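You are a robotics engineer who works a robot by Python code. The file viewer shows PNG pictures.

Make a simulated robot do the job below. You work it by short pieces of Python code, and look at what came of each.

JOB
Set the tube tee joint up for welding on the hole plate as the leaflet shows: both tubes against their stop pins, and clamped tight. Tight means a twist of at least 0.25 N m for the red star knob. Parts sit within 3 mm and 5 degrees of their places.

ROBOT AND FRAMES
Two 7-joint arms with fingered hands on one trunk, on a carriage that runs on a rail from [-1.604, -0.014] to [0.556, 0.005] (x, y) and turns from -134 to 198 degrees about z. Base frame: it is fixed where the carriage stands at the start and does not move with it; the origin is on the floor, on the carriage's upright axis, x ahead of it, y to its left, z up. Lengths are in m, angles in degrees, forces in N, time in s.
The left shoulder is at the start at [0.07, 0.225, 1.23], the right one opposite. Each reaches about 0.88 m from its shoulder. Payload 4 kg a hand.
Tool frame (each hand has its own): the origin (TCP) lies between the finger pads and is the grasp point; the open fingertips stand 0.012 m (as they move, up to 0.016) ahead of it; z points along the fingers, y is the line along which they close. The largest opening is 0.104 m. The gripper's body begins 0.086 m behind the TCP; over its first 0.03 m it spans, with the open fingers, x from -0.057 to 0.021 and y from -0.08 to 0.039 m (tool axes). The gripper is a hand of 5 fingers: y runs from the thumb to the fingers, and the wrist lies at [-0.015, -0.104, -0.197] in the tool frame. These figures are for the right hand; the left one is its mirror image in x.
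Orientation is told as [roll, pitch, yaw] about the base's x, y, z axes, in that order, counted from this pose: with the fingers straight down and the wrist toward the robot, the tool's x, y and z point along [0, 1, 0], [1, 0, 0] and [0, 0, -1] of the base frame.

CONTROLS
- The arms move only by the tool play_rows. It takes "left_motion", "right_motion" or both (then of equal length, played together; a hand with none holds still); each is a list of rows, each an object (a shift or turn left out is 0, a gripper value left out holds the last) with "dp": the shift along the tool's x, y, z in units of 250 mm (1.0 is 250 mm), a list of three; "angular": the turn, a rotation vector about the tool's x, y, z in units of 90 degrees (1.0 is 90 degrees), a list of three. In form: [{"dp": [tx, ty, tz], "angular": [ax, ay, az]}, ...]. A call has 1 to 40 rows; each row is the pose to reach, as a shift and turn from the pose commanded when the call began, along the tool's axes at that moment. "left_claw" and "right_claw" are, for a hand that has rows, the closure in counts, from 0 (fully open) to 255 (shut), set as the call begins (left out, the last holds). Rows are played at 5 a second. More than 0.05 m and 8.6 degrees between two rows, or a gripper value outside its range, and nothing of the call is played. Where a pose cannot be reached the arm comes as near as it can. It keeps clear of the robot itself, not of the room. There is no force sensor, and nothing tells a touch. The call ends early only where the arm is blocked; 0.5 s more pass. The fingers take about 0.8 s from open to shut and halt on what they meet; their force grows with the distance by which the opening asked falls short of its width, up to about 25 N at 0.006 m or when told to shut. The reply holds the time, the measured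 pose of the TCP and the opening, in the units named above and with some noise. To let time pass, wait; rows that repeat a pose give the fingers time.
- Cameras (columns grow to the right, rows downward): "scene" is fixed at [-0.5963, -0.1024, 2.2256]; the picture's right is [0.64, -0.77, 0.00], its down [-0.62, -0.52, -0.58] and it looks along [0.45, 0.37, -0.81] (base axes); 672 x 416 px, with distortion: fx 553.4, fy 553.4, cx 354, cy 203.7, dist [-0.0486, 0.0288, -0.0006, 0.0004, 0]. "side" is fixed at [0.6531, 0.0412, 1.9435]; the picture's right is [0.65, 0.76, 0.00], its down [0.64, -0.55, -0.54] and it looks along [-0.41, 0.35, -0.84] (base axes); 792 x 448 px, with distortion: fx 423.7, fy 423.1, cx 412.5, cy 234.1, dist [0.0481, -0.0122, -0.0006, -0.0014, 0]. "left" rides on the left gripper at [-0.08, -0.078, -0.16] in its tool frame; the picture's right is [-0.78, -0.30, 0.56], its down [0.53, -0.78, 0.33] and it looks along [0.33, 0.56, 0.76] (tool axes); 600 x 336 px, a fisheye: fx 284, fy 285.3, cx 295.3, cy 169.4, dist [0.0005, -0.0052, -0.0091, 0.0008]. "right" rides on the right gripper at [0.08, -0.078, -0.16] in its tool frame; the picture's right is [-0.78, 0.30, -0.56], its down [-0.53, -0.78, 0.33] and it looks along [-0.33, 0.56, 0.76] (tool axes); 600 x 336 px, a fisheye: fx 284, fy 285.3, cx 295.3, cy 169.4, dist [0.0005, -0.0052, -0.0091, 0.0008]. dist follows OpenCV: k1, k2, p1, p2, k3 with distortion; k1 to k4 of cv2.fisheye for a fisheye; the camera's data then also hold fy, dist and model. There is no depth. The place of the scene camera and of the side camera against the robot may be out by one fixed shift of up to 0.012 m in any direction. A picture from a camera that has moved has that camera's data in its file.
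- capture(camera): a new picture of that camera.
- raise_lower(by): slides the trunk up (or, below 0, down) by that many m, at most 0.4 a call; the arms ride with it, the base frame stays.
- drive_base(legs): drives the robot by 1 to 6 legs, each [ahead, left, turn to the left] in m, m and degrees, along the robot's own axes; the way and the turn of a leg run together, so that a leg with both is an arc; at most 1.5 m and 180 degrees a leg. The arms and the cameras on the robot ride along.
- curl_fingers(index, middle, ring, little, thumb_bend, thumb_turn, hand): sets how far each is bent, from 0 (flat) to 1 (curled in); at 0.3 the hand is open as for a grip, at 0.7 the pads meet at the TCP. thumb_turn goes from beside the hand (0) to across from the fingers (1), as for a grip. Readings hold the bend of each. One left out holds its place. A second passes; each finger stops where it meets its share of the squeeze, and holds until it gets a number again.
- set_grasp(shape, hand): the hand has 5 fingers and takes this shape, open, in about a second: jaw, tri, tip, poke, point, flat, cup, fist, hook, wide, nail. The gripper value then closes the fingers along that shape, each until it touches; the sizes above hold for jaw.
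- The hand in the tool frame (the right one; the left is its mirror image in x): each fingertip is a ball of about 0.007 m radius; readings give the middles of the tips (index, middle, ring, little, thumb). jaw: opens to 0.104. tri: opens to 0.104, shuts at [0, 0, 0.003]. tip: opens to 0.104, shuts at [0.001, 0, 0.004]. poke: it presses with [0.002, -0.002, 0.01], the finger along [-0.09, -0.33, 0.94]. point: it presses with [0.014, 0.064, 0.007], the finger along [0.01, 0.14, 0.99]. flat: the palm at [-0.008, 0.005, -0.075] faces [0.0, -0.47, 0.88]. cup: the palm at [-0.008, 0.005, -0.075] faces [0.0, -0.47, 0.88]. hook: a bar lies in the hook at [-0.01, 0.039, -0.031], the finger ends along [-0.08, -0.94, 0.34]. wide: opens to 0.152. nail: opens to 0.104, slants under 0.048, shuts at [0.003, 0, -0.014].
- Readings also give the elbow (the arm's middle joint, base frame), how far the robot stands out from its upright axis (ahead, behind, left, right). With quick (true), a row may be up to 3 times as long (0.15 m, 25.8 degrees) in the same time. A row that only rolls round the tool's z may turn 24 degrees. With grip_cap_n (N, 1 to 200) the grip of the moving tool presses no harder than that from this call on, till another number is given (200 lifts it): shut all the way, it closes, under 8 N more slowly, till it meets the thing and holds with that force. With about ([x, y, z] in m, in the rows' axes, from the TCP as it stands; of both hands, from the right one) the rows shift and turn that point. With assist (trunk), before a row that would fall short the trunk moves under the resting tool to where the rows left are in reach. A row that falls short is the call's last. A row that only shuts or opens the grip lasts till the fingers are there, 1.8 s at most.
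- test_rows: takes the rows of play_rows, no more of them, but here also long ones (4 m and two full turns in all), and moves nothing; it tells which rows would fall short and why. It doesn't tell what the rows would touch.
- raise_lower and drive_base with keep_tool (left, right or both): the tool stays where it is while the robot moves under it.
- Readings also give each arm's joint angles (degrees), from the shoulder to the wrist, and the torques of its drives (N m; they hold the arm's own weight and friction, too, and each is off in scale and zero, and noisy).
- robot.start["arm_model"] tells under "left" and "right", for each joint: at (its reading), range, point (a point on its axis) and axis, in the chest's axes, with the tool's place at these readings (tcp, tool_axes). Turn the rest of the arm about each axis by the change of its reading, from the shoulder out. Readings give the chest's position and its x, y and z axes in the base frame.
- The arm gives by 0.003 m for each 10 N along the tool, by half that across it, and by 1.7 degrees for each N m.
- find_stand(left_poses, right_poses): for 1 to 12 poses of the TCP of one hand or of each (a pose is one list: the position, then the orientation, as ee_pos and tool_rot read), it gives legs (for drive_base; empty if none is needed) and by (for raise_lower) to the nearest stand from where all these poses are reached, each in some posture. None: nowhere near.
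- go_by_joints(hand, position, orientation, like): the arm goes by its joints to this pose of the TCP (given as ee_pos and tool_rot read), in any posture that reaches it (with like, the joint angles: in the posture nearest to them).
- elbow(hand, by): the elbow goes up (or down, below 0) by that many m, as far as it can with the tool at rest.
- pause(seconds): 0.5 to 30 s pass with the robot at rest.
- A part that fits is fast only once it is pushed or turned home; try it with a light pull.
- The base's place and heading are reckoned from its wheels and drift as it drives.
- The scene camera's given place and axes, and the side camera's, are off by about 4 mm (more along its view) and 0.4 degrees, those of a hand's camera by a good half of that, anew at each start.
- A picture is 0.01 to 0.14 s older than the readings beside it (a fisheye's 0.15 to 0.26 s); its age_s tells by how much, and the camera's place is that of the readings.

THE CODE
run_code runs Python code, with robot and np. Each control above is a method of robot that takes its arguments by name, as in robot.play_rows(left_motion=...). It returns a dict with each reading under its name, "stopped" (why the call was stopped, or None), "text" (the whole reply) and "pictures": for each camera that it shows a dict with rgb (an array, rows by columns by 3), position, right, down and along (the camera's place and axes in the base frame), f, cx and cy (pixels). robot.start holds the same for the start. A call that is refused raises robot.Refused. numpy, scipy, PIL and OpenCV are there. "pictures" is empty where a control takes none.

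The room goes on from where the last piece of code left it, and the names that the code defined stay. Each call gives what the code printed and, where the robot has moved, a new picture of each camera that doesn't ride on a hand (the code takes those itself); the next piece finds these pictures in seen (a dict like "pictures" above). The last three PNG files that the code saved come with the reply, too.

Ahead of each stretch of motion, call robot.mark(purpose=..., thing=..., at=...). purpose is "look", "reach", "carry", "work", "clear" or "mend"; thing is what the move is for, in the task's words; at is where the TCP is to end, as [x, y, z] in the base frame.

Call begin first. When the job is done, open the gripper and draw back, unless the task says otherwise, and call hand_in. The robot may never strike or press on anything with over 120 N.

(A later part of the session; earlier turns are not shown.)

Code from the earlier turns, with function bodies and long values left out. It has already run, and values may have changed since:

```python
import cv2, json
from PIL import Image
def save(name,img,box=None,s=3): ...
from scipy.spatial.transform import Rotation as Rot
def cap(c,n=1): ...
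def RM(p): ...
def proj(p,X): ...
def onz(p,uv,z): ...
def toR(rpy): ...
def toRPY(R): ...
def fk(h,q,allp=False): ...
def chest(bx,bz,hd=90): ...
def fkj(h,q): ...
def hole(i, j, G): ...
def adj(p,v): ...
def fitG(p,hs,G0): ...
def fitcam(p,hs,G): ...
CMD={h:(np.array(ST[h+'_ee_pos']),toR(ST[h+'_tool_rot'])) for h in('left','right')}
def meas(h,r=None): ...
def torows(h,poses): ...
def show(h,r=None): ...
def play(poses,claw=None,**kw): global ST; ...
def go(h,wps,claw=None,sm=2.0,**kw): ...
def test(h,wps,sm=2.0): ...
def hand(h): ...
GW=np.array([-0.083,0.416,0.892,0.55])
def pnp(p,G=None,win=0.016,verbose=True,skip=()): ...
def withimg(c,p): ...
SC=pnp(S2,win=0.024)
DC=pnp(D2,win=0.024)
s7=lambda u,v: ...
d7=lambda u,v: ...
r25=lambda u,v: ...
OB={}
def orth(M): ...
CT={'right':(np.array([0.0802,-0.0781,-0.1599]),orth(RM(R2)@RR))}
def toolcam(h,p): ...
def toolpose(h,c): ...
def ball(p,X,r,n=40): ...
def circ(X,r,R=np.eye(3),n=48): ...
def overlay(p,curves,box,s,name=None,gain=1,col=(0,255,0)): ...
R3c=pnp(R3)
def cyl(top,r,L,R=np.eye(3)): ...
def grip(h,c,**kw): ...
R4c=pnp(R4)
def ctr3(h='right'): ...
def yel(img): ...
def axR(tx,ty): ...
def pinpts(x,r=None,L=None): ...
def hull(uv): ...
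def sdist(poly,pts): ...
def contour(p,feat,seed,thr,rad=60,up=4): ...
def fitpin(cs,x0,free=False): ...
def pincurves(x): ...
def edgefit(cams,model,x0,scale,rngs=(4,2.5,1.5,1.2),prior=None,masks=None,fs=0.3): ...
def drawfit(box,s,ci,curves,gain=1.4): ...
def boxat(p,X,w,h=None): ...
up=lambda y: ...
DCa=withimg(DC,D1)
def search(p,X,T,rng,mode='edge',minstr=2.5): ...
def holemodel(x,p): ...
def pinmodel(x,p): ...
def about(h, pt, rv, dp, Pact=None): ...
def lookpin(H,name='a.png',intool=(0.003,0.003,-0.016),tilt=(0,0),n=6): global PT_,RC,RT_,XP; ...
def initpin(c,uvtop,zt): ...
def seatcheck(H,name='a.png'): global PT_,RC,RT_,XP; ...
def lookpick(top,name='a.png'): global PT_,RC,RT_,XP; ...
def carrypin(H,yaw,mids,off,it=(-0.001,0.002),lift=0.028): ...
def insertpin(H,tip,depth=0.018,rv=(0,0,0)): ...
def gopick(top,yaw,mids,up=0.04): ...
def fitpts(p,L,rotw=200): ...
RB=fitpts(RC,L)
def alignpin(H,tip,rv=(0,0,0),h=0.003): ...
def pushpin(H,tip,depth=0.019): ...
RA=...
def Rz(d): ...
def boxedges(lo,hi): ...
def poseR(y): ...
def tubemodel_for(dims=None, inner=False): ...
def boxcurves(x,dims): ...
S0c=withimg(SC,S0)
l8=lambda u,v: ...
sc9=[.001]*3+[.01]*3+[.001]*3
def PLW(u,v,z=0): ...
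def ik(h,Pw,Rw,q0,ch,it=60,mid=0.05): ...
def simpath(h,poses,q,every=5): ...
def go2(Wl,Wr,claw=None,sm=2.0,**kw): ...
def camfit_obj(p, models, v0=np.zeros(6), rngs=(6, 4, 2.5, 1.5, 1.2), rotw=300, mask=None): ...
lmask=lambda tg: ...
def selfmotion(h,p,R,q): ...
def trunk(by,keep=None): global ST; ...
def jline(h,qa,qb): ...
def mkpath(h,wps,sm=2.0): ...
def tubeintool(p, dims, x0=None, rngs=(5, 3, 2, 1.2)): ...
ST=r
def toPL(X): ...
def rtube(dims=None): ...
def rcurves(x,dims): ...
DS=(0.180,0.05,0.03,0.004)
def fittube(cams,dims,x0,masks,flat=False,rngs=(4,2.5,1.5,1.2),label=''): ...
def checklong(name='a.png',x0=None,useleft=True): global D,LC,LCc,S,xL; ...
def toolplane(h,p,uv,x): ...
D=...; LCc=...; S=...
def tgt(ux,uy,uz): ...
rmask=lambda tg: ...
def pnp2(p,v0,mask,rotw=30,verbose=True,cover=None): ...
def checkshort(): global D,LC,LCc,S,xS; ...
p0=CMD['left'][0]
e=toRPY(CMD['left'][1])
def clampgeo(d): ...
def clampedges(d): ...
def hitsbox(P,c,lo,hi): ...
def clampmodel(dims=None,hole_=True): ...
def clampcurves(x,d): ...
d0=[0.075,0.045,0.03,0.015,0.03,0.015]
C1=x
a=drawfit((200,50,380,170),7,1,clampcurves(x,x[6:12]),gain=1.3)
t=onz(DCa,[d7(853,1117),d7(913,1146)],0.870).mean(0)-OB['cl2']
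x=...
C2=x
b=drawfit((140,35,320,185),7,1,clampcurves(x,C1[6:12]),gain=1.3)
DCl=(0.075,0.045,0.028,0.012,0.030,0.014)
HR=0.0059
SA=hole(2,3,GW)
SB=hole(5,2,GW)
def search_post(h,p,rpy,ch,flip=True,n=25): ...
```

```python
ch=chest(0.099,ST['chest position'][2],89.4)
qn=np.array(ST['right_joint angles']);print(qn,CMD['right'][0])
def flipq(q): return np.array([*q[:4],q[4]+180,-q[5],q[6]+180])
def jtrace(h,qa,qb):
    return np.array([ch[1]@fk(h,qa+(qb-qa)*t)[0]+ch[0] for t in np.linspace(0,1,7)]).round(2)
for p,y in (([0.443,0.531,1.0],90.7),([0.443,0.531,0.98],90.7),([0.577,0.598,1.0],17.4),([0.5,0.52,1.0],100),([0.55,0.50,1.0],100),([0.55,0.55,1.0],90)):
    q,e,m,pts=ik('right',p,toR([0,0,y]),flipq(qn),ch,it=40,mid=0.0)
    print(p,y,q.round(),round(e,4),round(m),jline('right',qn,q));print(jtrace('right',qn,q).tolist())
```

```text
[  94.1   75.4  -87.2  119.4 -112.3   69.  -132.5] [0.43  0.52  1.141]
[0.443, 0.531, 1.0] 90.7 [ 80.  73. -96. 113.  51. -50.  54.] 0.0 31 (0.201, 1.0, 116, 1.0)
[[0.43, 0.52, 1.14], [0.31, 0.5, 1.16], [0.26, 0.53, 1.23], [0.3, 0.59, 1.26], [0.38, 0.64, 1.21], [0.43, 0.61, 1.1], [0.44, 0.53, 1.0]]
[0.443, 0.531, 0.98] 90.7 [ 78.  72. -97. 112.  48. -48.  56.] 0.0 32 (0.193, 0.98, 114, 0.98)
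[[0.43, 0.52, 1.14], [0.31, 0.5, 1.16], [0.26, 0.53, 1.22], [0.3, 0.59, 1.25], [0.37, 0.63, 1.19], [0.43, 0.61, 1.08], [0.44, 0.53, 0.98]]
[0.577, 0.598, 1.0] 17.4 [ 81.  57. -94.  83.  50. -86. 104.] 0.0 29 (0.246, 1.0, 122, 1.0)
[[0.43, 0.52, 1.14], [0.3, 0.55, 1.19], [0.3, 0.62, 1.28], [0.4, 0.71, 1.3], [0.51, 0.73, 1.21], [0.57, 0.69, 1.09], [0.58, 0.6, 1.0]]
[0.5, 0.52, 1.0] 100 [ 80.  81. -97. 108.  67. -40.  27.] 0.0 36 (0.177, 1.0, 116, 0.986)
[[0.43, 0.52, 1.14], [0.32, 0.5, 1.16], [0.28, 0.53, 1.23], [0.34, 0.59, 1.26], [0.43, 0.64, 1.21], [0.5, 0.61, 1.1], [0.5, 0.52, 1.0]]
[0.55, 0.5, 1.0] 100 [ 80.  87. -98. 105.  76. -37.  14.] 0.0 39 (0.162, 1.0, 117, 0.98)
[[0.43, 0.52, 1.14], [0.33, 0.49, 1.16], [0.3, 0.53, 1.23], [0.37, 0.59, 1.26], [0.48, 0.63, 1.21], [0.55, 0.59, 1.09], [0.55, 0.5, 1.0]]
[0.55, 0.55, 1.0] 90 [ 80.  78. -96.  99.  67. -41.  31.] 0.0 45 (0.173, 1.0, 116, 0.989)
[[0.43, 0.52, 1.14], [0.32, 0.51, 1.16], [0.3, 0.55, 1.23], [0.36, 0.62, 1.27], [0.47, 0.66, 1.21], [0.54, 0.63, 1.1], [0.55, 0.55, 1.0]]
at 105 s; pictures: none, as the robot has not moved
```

```python
p0=CMD['left'][0]
W=[(p0+[0,0,0.03],[0,-10,0],0.015),(p0+[-0.004,0,0.07],[0,-8,0],0.03),(p0+[-0.05,0,0.115],[0,-3,8]),([-0.24,0.53,1.02],[0,0,50])]
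r=test('left',W)
robot.mark(purpose="clear",thing="short tube",at=[-0.24,0.53,1.02])
go('left',W)
robot.mark(purpose="reach",thing="clamp on the tray",at=[0.442,0.529,0.903])
ph=np.array([0.4425,0.528,0.98])
try:
    r=robot.go_by_joints(hand='right',position=ph.tolist(),orientation=[0,0,90.7],like=[78,72,-97,112,48,-48,56]);ST=r
    CMD['right']=(ph,toR([0,0,90.7]));show('right')
except robot.Refused as e: print('refused',e)
LC=cap('left',6);RC=cap('right',6)
save('a.png',LC['rgb'],None,2);save('b.png',RC['rgb'],None,2)
```

```text
14 rows: every row is in reach
left fingertips at the last pose, as now bent (base frame): [[-0.209, 0.552, 1.016], [-0.223, 0.564, 1.016], [-0.264, 0.541, 1.077], [-0.273, 0.548, 1.083], [-0.265, 0.501, 1.017]]
left t 108.2 stopped None pos [-0.2376  0.5295  1.0173] rot [0.0, 0.1, 49.9] w 0.0595 dP(mm) [ 2.4 -0.5 -2.7] dR [-0.08  0.06 -0.1 ]
   q [30.0, 67.2, -30.1, 103.7, 81.8, -60.9, -17.4] tau [10.59, 9.74, 5.51, 3.32, 0.06, 0.46, 0.09] chestz 1.2988
right t 112.5 stopped None pos [0.443  0.5272 0.9791] rot [-0.1, 0.0, 90.4] w 0.047 dP(mm) [ 0.5 -0.8 -0.9] dR [ 0.  -0.1 -0.3]
   q [72.5, 72.8, -92.1, 112.8, 46.6, -49.5, 55.8] tau [10.38, 2.85, 7.76, 2.36, -0.32, 0.41, -0.11] chestz 1.3015
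at 113 s; pictures: scene, side, a.png, b.png
```

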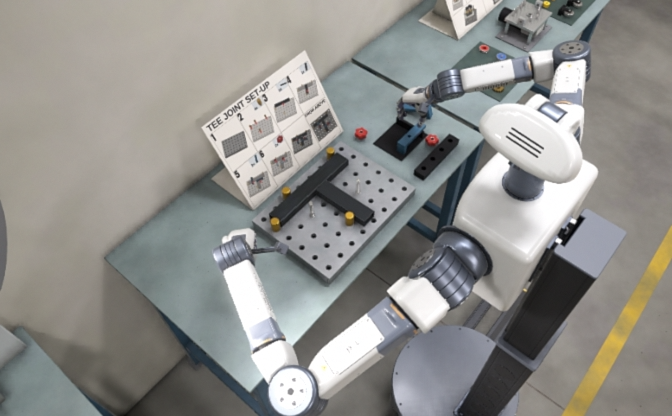

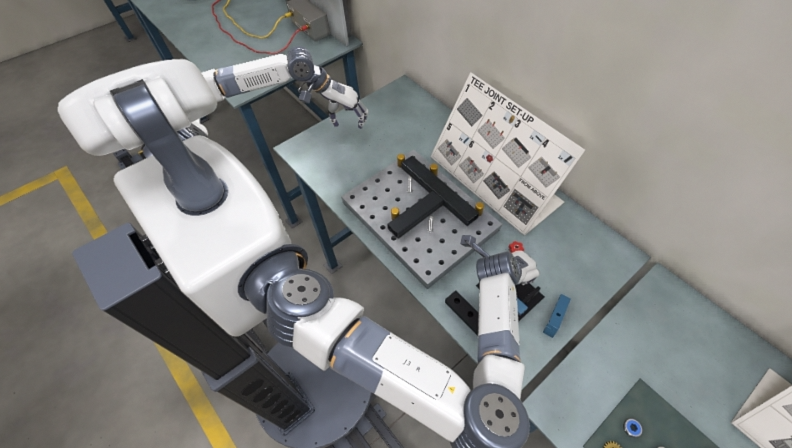

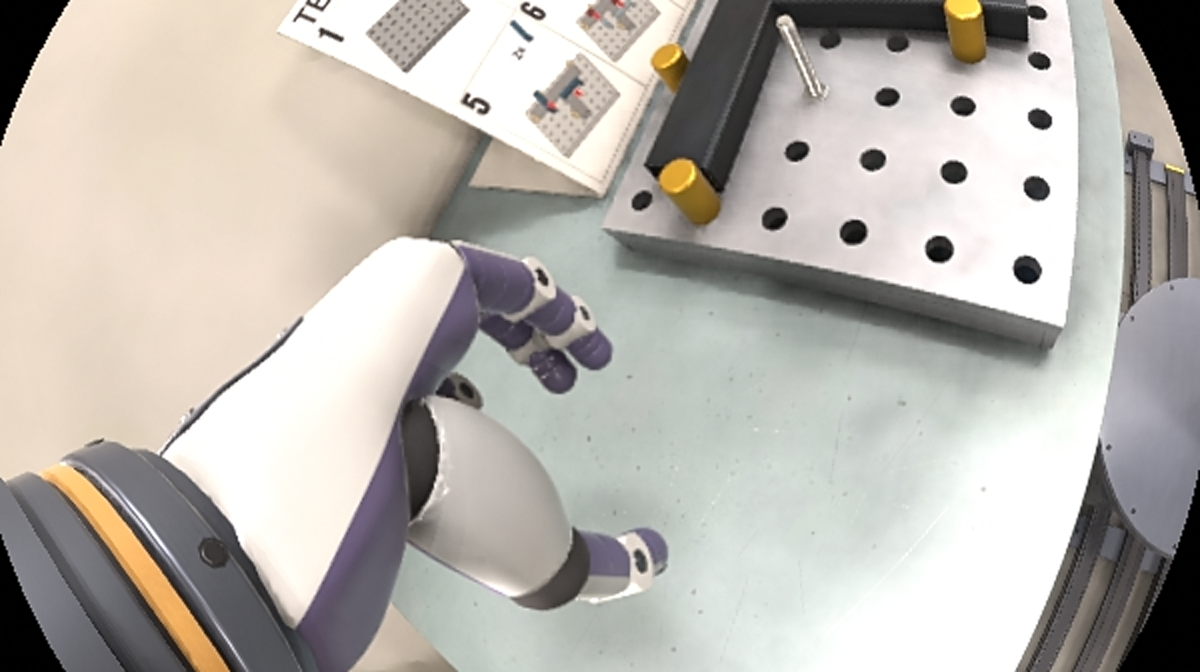

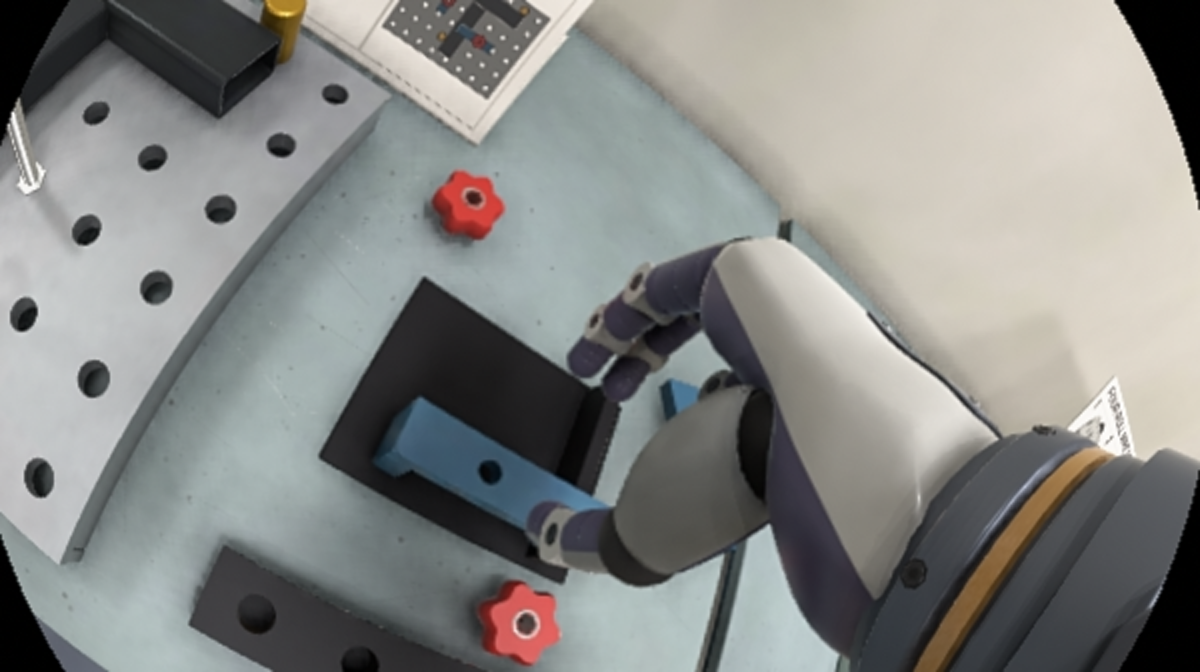

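```python
VR0=np.array([-0.002,0.001,0,-0.003,0.001,0.002])
RCc=pnp2(RC,VR0,rmask);P_,R_=toolpose('right',RCc);off=P_-CMD['right'][0];print(P_,toRPY(R_),off)
def fitclamp(cams,x0,masks,flat=False,rngs=(4,2.5,1.5,1.2),label='',hole_=True,prior=None):
    x=edgefit(cams,clampmodel(DCl,hole_),x0,sc9[:6],masks=masks,rngs=rngs,prior=prior or ((lambda y:y[4:6]*30000) if flat else None))
    print(label,x[:3],'yaw,roll,pitch',np.degrees(x[3:]).round(1),round(edgefit.med,2),edgefit.n);return x
x=fitclamp([RCc],C1[:6],[rmask],flat=True)
gp=C1[:3]+[0.002,0,-0.0025]
g=gp-off
go('right',[(g+[0,0,0.03],[0,0,90.7-(toRPY(R_)[2]-90.7)],0.03),(g,None,0.014)]);hand('right')
RC=cap('right',6);RCc=pnp2(RC,RCc['v'],rmask);P_,R_=toolpose('right',RCc);print(P_,toRPY(R_),P_-CMD['right'][0])
x=fitclamp([RCc],C1[:6],[rmask]);print('hole in tool',R_.T@(x[:3]-P_),R_.T@(C1[:3]-P_))
Image.fromarray(drawfit((170,120,370,290),6,0,clampcurves(x,DCl))).save('a.png')
```

```text
pnp2 [(5, 3), (6, 1), (6, 2), (6, 3), (7, 0), (7, 1), (7, 2), (7, 3), (7, 4), (7, 5)] [-0.2  1.3  1.1] [0.11 0.23 0.3 ] 0.07
[0.4436 0.5323 0.9751] [ 0.1518 -0.0105 90.6322] [ 0.0011  0.0043 -0.0049]
 [0.4417 0.5319 0.8989] yaw,roll,pitch [ 0.5  0.  -0. ] 0.16 [127]
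right t 114.2 stopped None pos [0.4417 0.5266 0.9047] rot [-0.1, 0.0, 90.5] w 0.047 dP(mm) [ 0.4 -0.3  0.3] dR [ 0.   -0.1  -0.27]
   q [63.5, 68.5, -93.4, 106.6, 35.7, -42.8, 62.8] tau [10.56, 5.16, 7.36, 2.44, -0.43, 0.4, -0.07] chestz 1.3014
tri 0.047 [0.52, 0.52, 0.95, 0.96, 0.52, 1.0] [[0.0097, 0.031, 0.0032], [-0.0098, 0.0307, 0.005], [-0.0251, -0.0069, -0.056], [-0.0374, -0.008, -0.0619], [-0.0004, -0.0308, 0.0034]]
pnp2 [(6, 3), (7, 1), (7, 2), (7, 3), (7, 4)] [-0.8  0.8 -0.5] [ 0.01 -0.04 -0.03] 0.07
[0.4422 0.5316 0.8995] [-0.0475  0.1703 90.5384] [ 0.0009  0.0047 -0.0049]
 [0.4415 0.5318 0.9005] yaw,roll,pitch [ 0.5  0.5 -0.2] 0.17 [123]
hole in tool [ 0.0007  0.0002 -0.001 ] [ 0.0018 -0.0004 -0.0025]
at 114 s; pictures: scene, side, a.png
```

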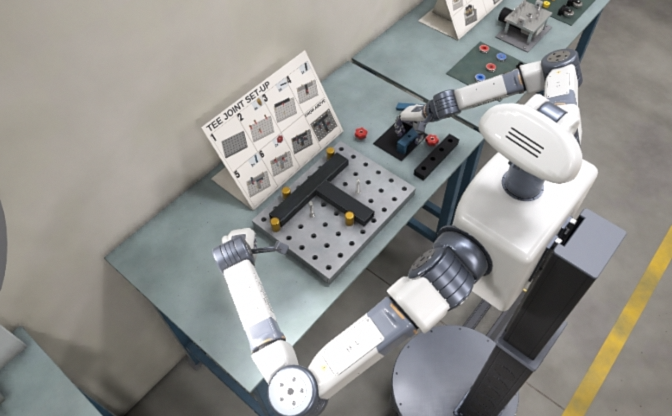

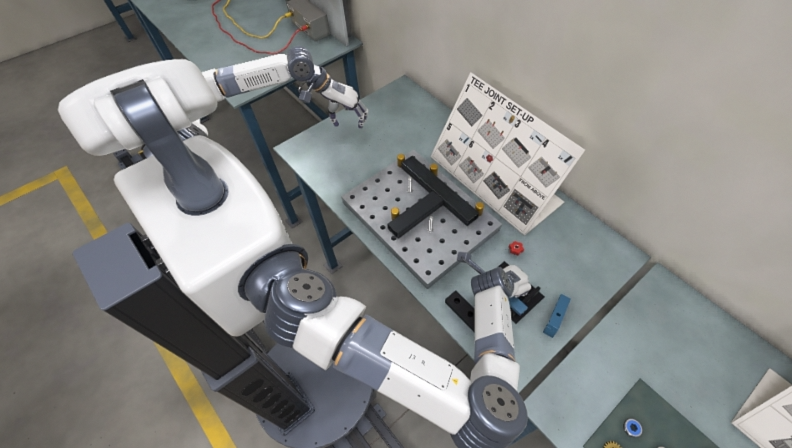

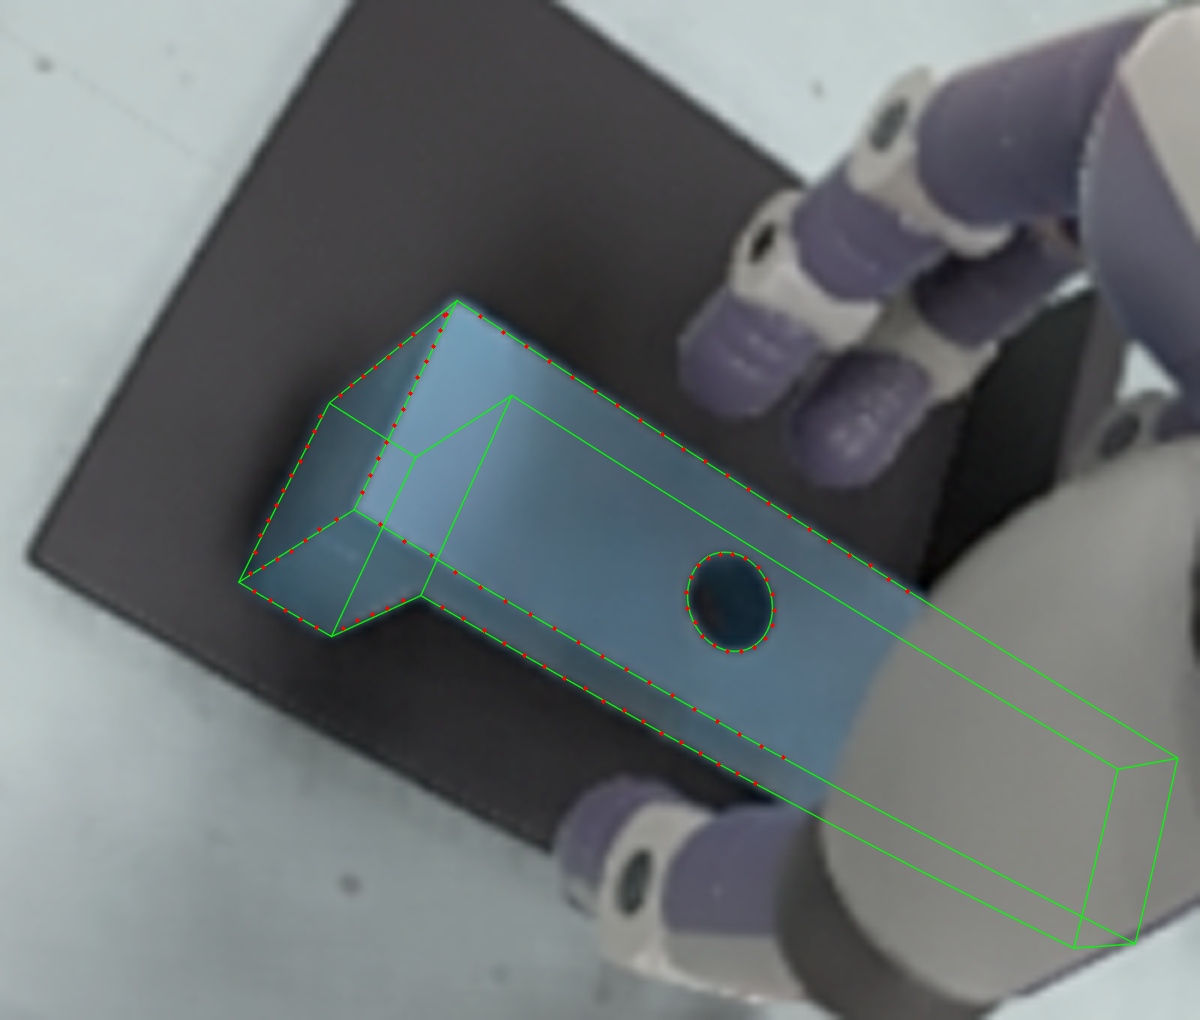

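```python
pn=CMD['right'][0]+[0.0012,0,-0.0013]
play({'right':[(pn,CMD['right'][1])]*4},{'right':206});hand('right')
ZS=0.959
ph=np.r_[SA[:2],ZS+0.012+0.012-0.003]+[0,0.002,0]-np.array([0.001,0.004,-0.005])
W=[(pn+[0,0,0.025],[0,0,90.7],0.014),(pn+[-0.015,0,0.12],[0,0,100]),([0.06,0.56,1.035],[0,0,175],0.04,7),(ph+[0,0,0.035],[0,0,180.6],0.03),(ph,None,0.015)]
r=test('right',W)
def lookclamp(Sx,yaw,name='a.png',it=None,useleft=False):
    global RC,RCc,P_,R_,XC,VRL
    RC=cap('right',6);RCc=pnp2(RC,VRL,rmask);VRL=RCc['v'];P_,R_=toolpose('right',RCc)
    x0=np.r_[P_+R_@(ITC if it is None else it),np.radians(toRPY(R_)[2]-90+yaw),0,0]
    XC=fitclamp([RCc],x0,[rmask],rngs=(5,4,2.5,1.5,1.2))
    bot=XC[:3]-poseR(XC)[:,2]*0.012
    print('tool',P_,toRPY(R_).round(1),'hole in tool',R_.T@(XC[:3]-P_),'hole bottom - stud top mm',((bot-np.r_[Sx[:2],ZS])*1000).round(1),'top over plate',round((XC[2]-GW[2])*1000,1))
    Image.fromarray(drawfit((170,120,370,300),5.5,0,clampcurves(XC,DCl)+cyl(np.r_[Sx[:2],ZS],0.005,0.067))).save(name)
    return bot
VRL=VR0.copy();ITC=np.array([0.002,0,-0.003])
if 'every row' in r['text'] and 0.02<ST['right_width']<0.03:
    robot.mark(purpose="carry",thing="clamp for the long tube",at=(SA+[0,0,0.044]).tolist())
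    go('right',W,sm=2.5);hand('right')
    save('b.png',cap('right',4)['rgb'],None,2)
    bot=lookclamp(SA,0)
```

```text
right t 115.5 stopped None pos [0.4423 0.5274 0.9034] rot [-0.1, -0.1, 90.5] w 0.0225 dP(mm) [-0.2  0.5  0.3] dR [ 0.1  -0.1  -0.27]
   q [63.3, 68.4, -93.3, 106.2, 35.6, -42.5, 62.8] tau [10.17, 4.38, 6.78, 2.53, -0.32, 0.45, -0.09] chestz 1.3014
tri 0.0225 [0.61, 0.62, 0.99, 1.0, 0.61, 1.0] [[0.0096, 0.018, 0.0045], [-0.0091, 0.018, 0.0025], [-0.025, -0.0066, -0.0606], [-0.0361, -0.0081, -0.0672], [-0.0005, -0.0193, 0.0019]]
21 rows: every row is in reach
right fingertips at the last pose, as now bent (base frame): [[-0.003, 0.556, 0.981], [-0.004, 0.574, 0.982], [0.021, 0.59, 1.046], [0.022, 0.601, 1.052], [0.034, 0.565, 0.983]]
right t 120.9 stopped None pos [0.0137 0.5654 0.9833] rot [-0.2, -0.1, -179.5] w 0.0229 dP(mm) [-0.9  0.4 -1.7] dR [ 0.2  0.1 -0.1]
   q [75.6, 11.7, -87.8, 70.0, 100.4, -54.4, -41.2] tau [19.65, -1.11, 8.58, 2.63, 0.69, 1.06, -0.06] chestz 1.2997
tri 0.0229 [0.61, 0.61, 1.0, 1.0, 0.61, 1.0] [[0.0078, 0.0187, 0.0038], [-0.0093, 0.0174, 0.004], [-0.0241, -0.0036, -0.066], [-0.0362, -0.0059, -0.0703], [-0.0001, -0.0201, 0.0018]]
few holes []
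Traceback (most recent call last):
  File "code61", line 22, in <module>
    bot=lookclamp(SA,0)
  File "code61", line 10, in lookclamp
    RC=cap('right',6);RCc=pnp2(RC,VRL,rmask);VRL=RCc['v'];P_,R_=toolpose('right',RCc)
                                                 ~~~^^^^^
TypeError: 'NoneType' object is not subscriptable
at 121 s; pictures: scene, side, b.png
```

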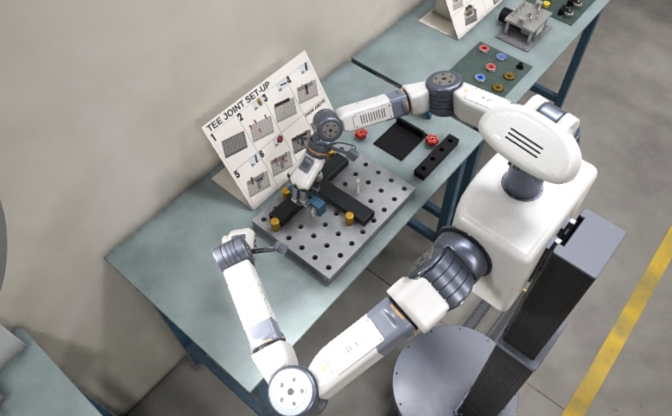

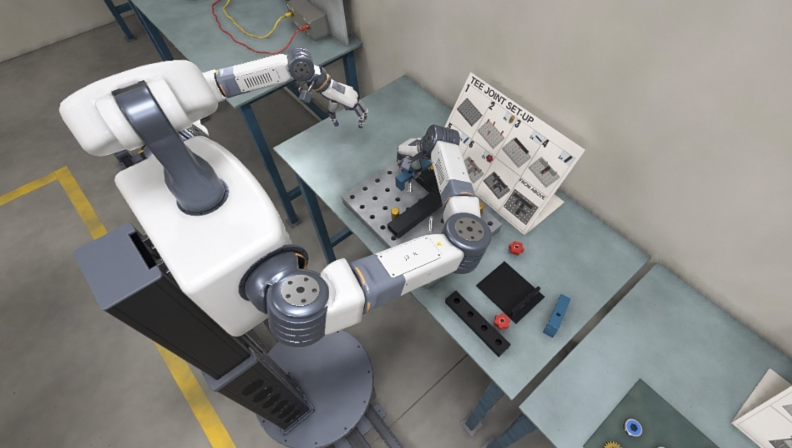

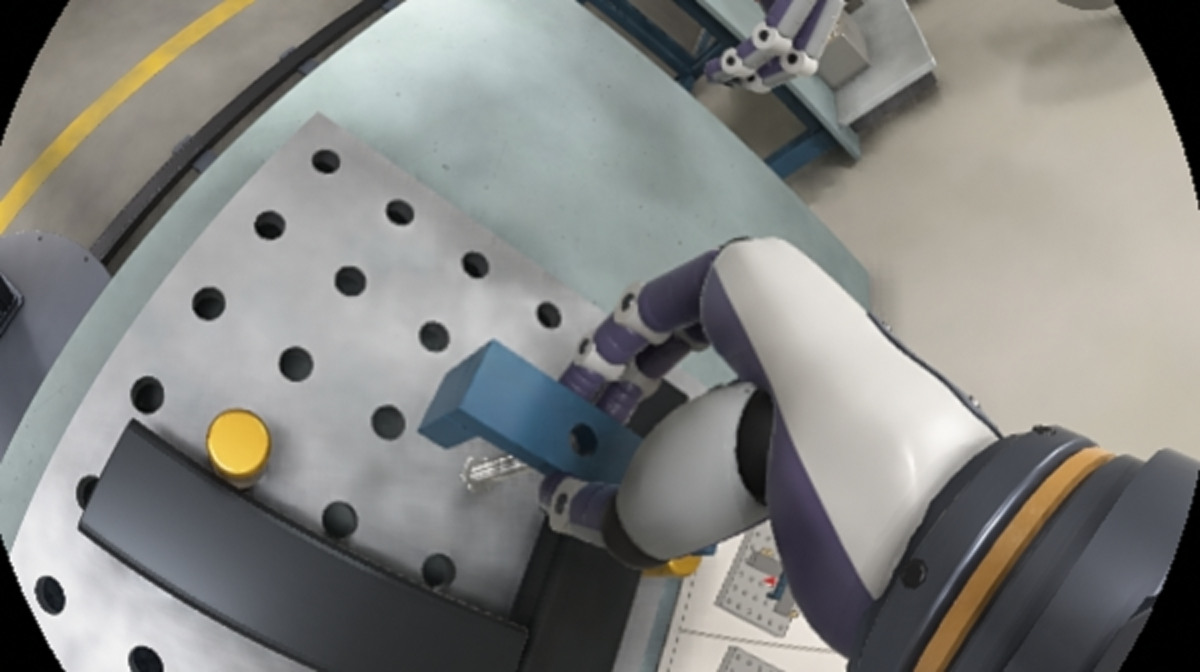

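```python
def pnp3(h,p,off=(0.001,0.0045,-0.005),cover=None,verbose=True):
    Pm,Rm=meas(h);Pm=(Pm+CMD[h][0])/2
    mask=rmask if h=='right' else lmask;best=None
    for d in ([0,0,0],[.003,0,0],[-.003,0,0],[0,.003,0],[0,-.003,0]):
        q=dict(p);q['position']=Pm+np.array(off)+d+Rm@CT[h][0];q['right'],q['down'],q['along']=CT[h][1]@Rm.T
        import io,contextlib
        with contextlib.redirect_stdout(io.StringIO()): r=pnp2(q,np.zeros(6),mask,cover=cover)
        if r is not None and (best is None or len(r['used'])>len(best['used'])): best=r
        if best is not None and len(best['used'])>=8: break
    if best is None: print('pnp3 failed');return q
    Pt,Rt=toolpose(h,best)
    if verbose: print('pnp3',len(best['used']),'tool',Pt,toRPY(Rt).round(2),'off cmd',((Pt-CMD[h][0])*1000).round(1))
    return best
def lookclamp(Sx,yaw,name='a.png',it=None,rp=(0,0)):
    global RC,RCc,P_,R_,XC,VRL
    RC=cap('right',6);RCc=pnp3('right',RC);P_,R_=toolpose('right',RCc)
    x0=np.r_[P_+R_@(ITC if it is None else it),np.radians(toRPY(R_)[2]-90+yaw),np.radians(rp)]
    XC=fitclamp([RCc],x0,[rmask],rngs=(5,4,2.5,1.5,1.2))
    bot=XC[:3]-poseR(XC)[:,2]*0.012
    print('hole in tool',R_.T@(XC[:3]-P_),'hole bottom - stud top mm',((bot-np.r_[Sx[:2],ZS])*1000).round(1),'top over plate',round((XC[2]-GW[2])*1000,1))
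    Image.fromarray(drawfit((170,120,370,300),5.5,0,clampcurves(XC,DCl)+cyl(np.r_[Sx[:2],ZS],0.005,0.067))).save(name)
    return bot
bot=lookclamp(SA,0)
LP=cap('left',6);LPc=pnp3('left',LP)
D=withimg(DC,cap('side',6));S=withimg(SC,cap('scene',6))
a=overlay(LPc,clampcurves(XC,DCl)+cyl(np.r_[SA[:2],ZS],0.005,0.067),(340,0,460,70),8)
b=overlay(D,clampcurves(XC,DCl)+cyl(np.r_[SA[:2],ZS],0.005,0.067),(385,155,445,200),16)
c=overlay(S,clampcurves(XC,DCl)+cyl(np.r_[SA[:2],ZS],0.005,0.067),(280,180,340,225),16)
Image.fromarray(a).save('b.png');Image.fromarray(np.hstack([b,c])).save('c.png')
```

```text
pnp3 13 tool [0.014  0.5698 0.9783] [   0.05    0.16 -179.52] off cmd [-0.5  4.8 -6.7]
 [0.0141 0.5687 0.9798] yaw,roll,pitch [-269.7   -0.4    2.2] 0.18 [119]
hole in tool [ 0.0011 -0.     -0.0015] hole bottom - stud top mm [-1.4  1.3  8.8] top over plate 87.8
pnp3 14 tool [-0.2372  0.5326  1.0122] [-0.32  0.44 49.81] off cmd [ 2.8  2.6 -7.8]
at 121 s; pictures: a.png, b.png, c.png
```

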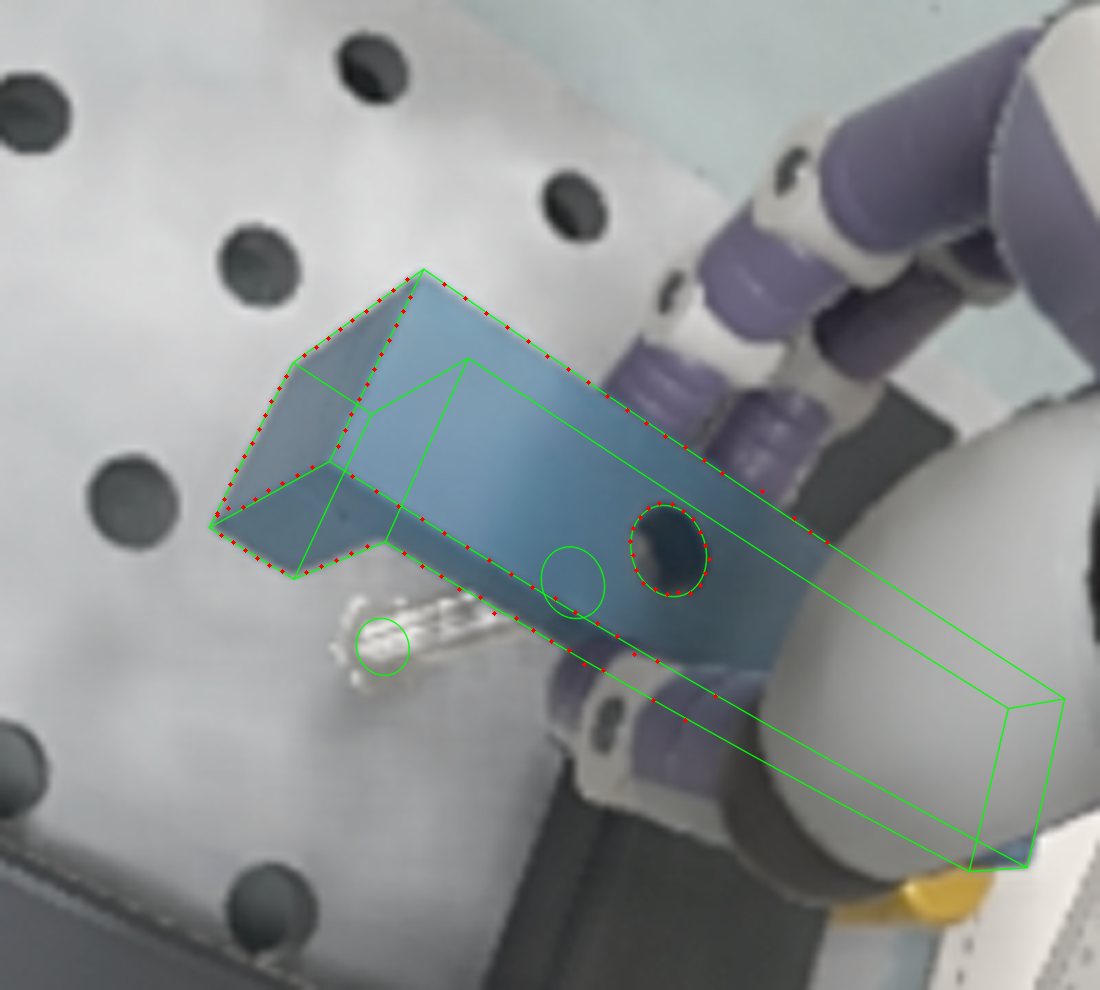

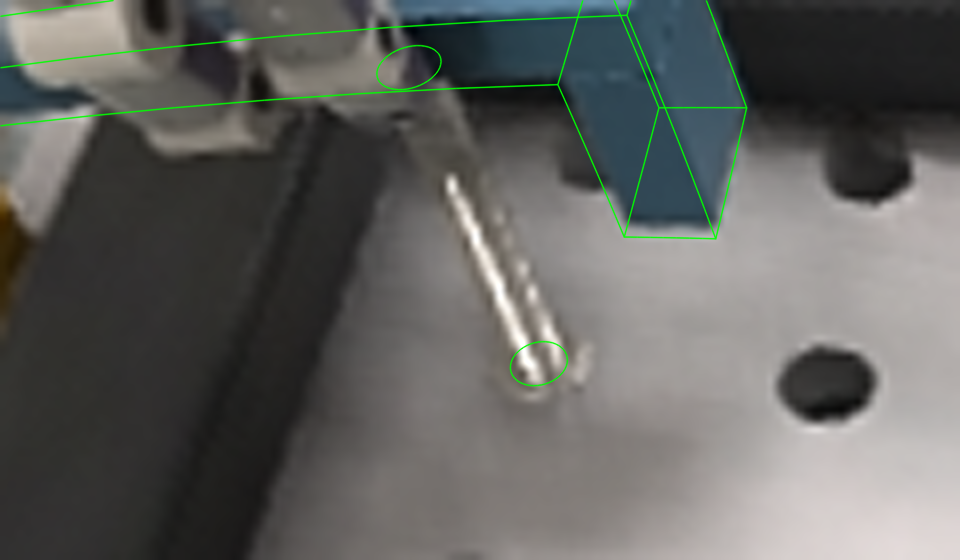

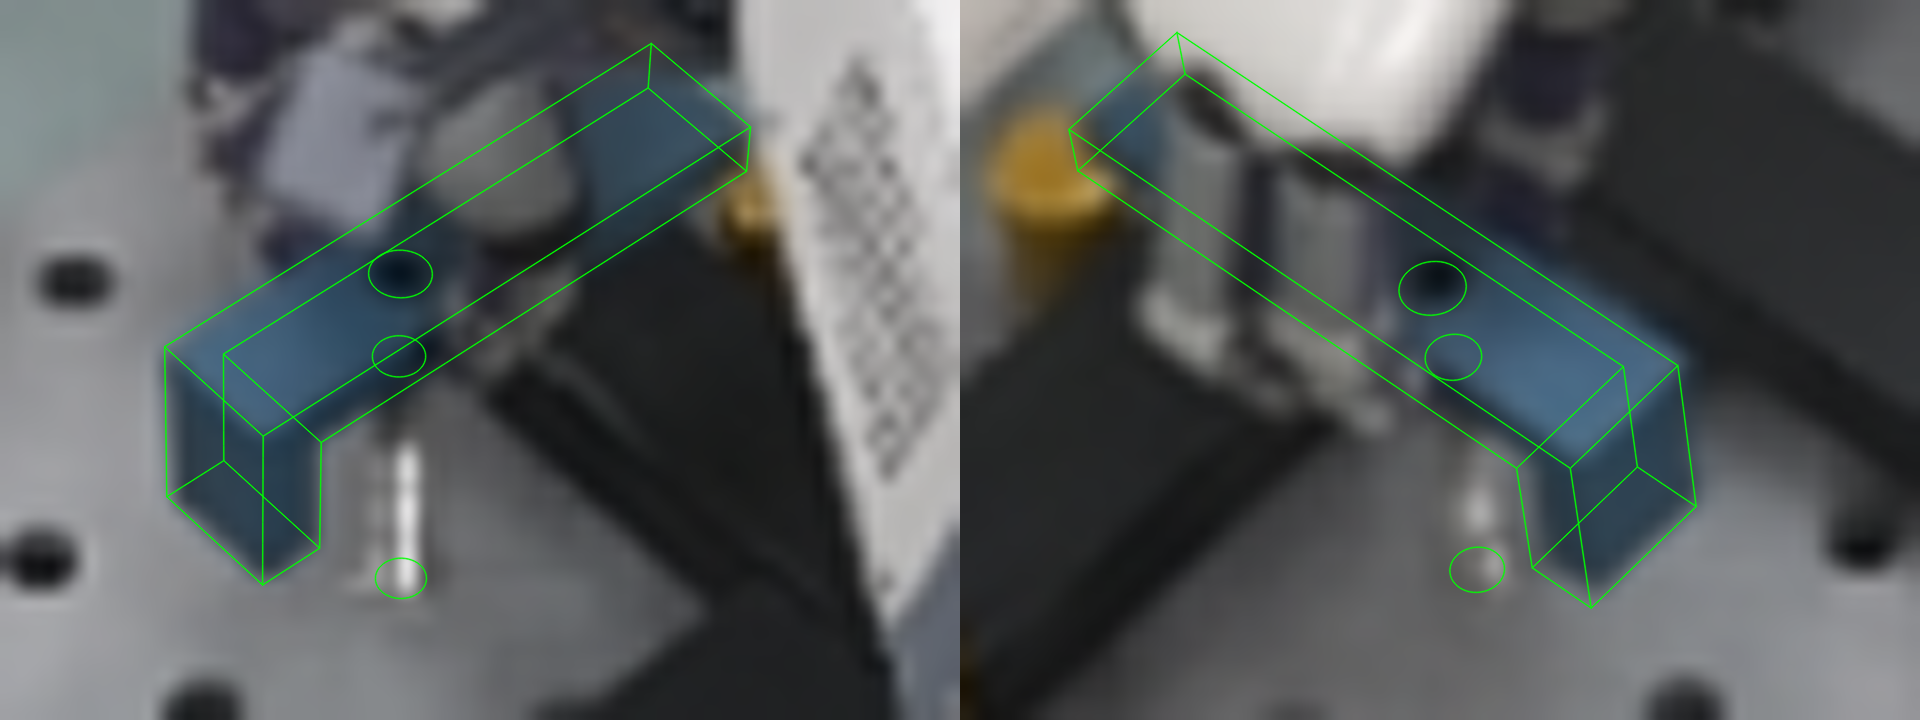

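```python
def bluemask(p):
    f=p['rgb'].astype(float);b=((f[...,2]-f[...,0])/(f.sum(2)/3+10)>0.3)&(f[...,1]>f[...,0]+8)
    b=cv2.dilate(b.astype(np.uint8),np.ones((3,3),np.uint8))
    return lambda tg:b[np.clip(np.round(tg[:,1]).astype(int),0,b.shape[0]-1),np.clip(np.round(tg[:,0]).astype(int),0,b.shape[1]-1)]>0
def multiclamp(Sx,useleft=True):
    global XC,LP,D,S
    D=withimg(DC,cap('side',6));S=withimg(SC,cap('scene',6));cams=[RCc,S,D];ms=[rmask,bluemask(S),bluemask(D)]
    if useleft: LP=withimg(LPc,cap('left',6));cams.append(LP);ms.append(bluemask(LP))
    XC=fitclamp(cams,XC,ms,rngs=(2,1.5,1.2),label='multi');bot=XC[:3]-poseR(XC)[:,2]*0.012
    print('hole bottom - stud top mm',((bot-np.r_[Sx[:2],ZS])*1000).round(1),'top over plate',round((XC[2]-GW[2])*1000,1),'in tool',R_.T@(XC[:3]-P_));return bot
bot=multiclamp(SA)
def levelrv(X,yaw,k=1.0):
    return k*np.degrees(Rot.from_matrix(Rz(yaw)@poseR(X).T).as_rotvec())
rv=levelrv(XC,90.55,0.8);print(rv)
Pn,e=about('right',bot,rv,np.r_[SA[:2],ZS+0.0025]-bot,P_)
go('right',[(Pn,e,0.004,1.5)],sm=1)
ITC=R_.T@(XC[:3]-P_)
bot=lookclamp(SA,0);bot=multiclamp(SA)
```

```text
multi [0.0146 0.5684 0.9809] yaw,roll,pitch [-269.7   -0.4    2.2] 0.2 [120, 22, 26, 39]
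hole bottom - stud top mm [-0.9  1.   9.9] top over plate 88.9 in tool [ 0.0014 -0.0006 -0.0026]
[1.7646 0.3504 0.2267]
right t 121.8 stopped None pos [0.0169 0.5631 0.9765] rot [-1.5, -0.3, -178.9] w 0.0229 dP(mm) [ 1.4 -0.6 -1.2] dR [-0.27 -0.03  0.27]
   q [74.9, 12.4, -88.1, 71.3, 98.9, -52.8, -41.5] tau [18.99, -2.14, 9.29, 2.52, 0.53, 1.08, 0.03] chestz 1.2997
pnp3 13 tool [0.0151 0.5689 0.9729] [  -1.19    0.01 -179.35] off cmd [-0.4  5.3 -4.8]
 [0.0151 0.5678 0.9742] yaw,roll,pitch [-269.5   -0.2    1.1] 0.1 [117]
hole in tool [ 0.0011  0.     -0.0014] hole bottom - stud top mm [-0.4  0.7  3.2] top over plate 82.2
multi [0.0157 0.5675 0.9754] yaw,roll,pitch [-269.6   -0.2    1.1] 0.2 [119, 19, 24, 41]
hole bottom - stud top mm [0.2 0.3 4.4] top over plate 83.4 in tool [ 0.0014 -0.0006 -0.0026]
at 122 s; pictures: scene, side, a.png
```

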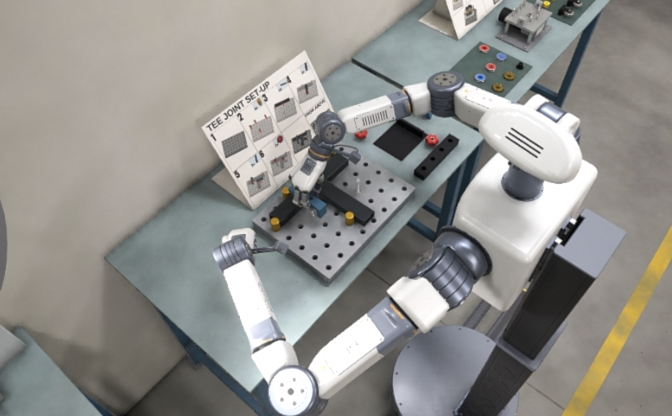

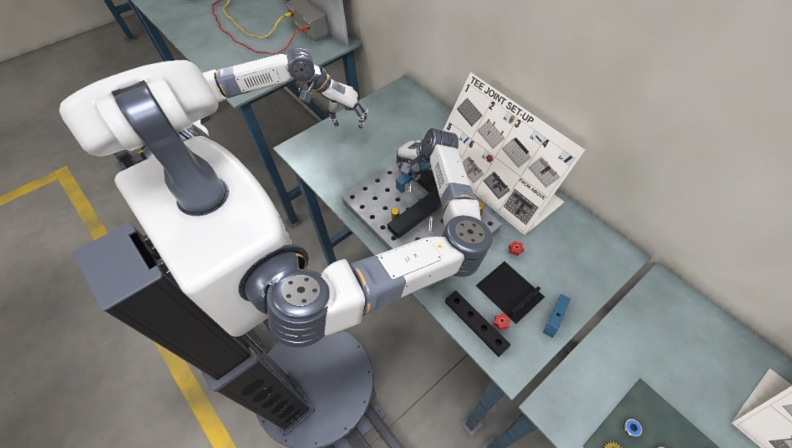

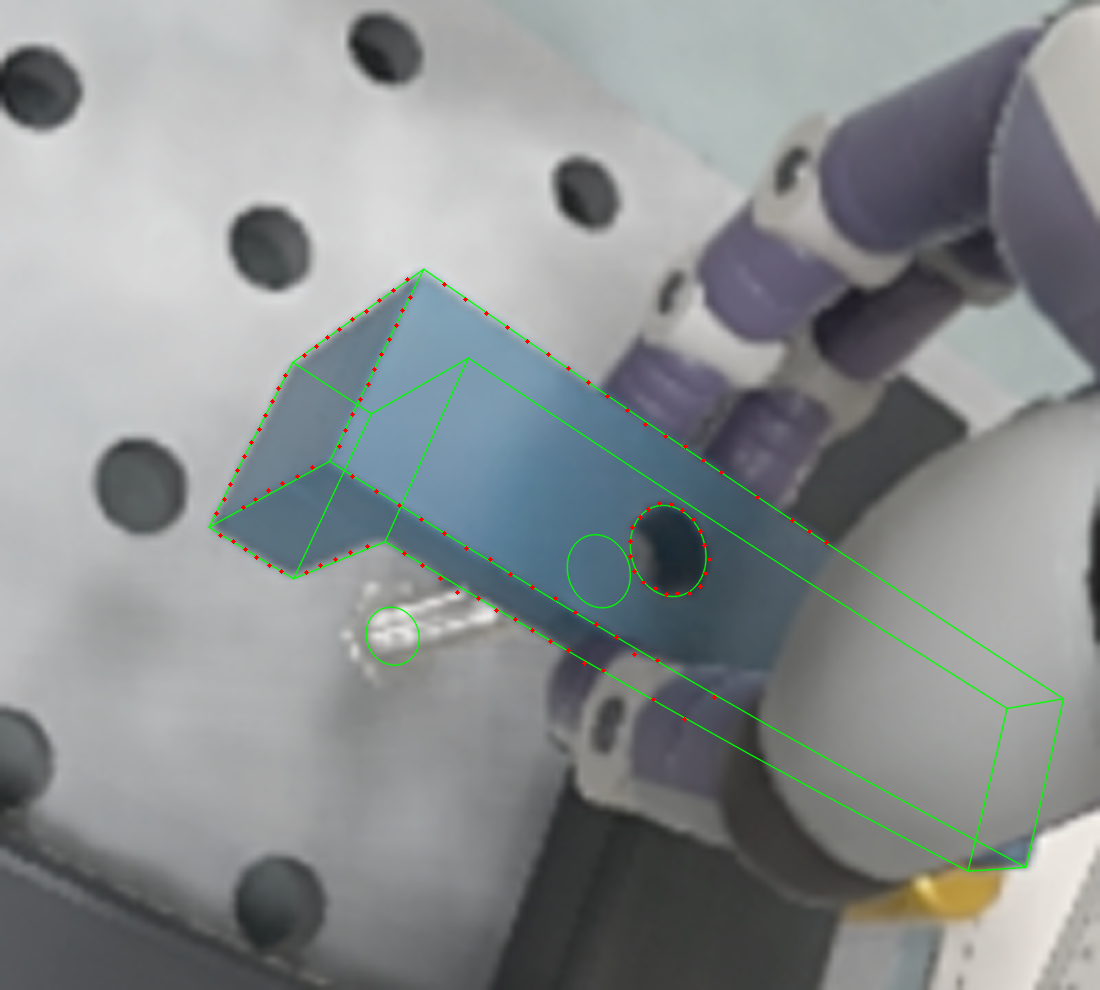

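```python
go('right',[(CMD['right'][0]+[0,-0.0004,-0.011],None,0.003)],sm=1);hand('right')
bot=lookclamp(SA,0,name='b.png');it=R_.T@(XC[:3]-P_)
if bot[2]<ZS-0.004 and abs(it[2]-ITC[2])<0.0025:
    dz=-(XC[2]+0.001-GW[2]-0.042)
    go('right',[(CMD['right'][0]+[0,0,dz+0.006],None,0.008),(CMD['right'][0]+[0,0,dz],None,0.003)],sm=1);hand('right')
    bot=lookclamp(SA,0);multiclamp(SA)
```

```text
right t 123.4 stopped None pos [0.0161 0.5618 0.9658] rot [-1.5, -0.3, -178.9] w 0.0225 dP(mm) [ 0.6 -1.5 -0.9] dR [-0.27 -0.03  0.27]
   q [73.8, 12.3, -88.2, 70.7, 98.5, -52.2, -42.3] tau [18.61, -0.59, 8.36, 2.89, 0.57, 0.73, -0.02] chestz 1.2997
tri 0.0225 [0.61, 0.61, 1.0, 1.0, 0.61, 1.0] [[0.0078, 0.0187, 0.0038], [-0.0093, 0.0174, 0.004], [-0.0241, -0.0036, -0.066], [-0.0362, -0.0059, -0.0703], [-0.0001, -0.0201, 0.0018]]
pnp3 13 tool [0.016  0.5678 0.9609] [  -1.38   -0.06 -179.04] off cmd [ 0.5  4.6 -5.7]
 [0.0161 0.5667 0.9626] yaw,roll,pitch [-269.4   -0.1    0.8] 0.18 [116]
hole in tool [ 0.0011 -0.0001 -0.0017] hole bottom - stud top mm [ 0.6 -0.4 -8.4] top over plate 70.6
right t 125.1 stopped None pos [0.0155 0.564  0.9378] rot [-1.5, -0.3, -178.9] w 0.0224 dP(mm) [0.  0.7 0.7] dR [-0.27 -0.03  0.27]
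   q [71.9, 11.3, -89.7, 68.1, 99.0, -50.2, -44.8] tau [19.14, -2.11, 8.63, 2.73, 0.65, 0.89, -0.06] chestz 1.2965
tri 0.0224 [0.61, 0.61, 1.0, 1.0, 0.61, 1.0] [[0.0092, 0.0176, 0.0032], [-0.0087, 0.0192, 0.0047], [-0.0241, -0.0036, -0.066], [-0.0362, -0.0059, -0.0703], [-0.0012, -0.0205, 0.0034]]
pnp3 14 tool [0.0159 0.5681 0.932 ] [  -1.47   -0.06 -179.05] off cmd [ 0.4  4.8 -5.1]
 [0.0159 0.5669 0.9332] yaw,roll,pitch [-267.7   -0.5    0.3] 0.14 [102]
hole in tool [ 0.0012  0.     -0.0012] hole bottom - stud top mm [  0.4  -0.1 -37.8] top over plate 41.2
multi [0.0163 0.5667 0.934 ] yaw,roll,pitch [-267.7   -0.4    0.3] 0.18 [103, 16, 18, 58]
hole bottom - stud top mm [  0.8  -0.3 -37. ] top over plate 42.0 in tool [ 0.0014 -0.0004 -0.0021]
at 125 s; pictures: scene, side, b.png, a.png
```

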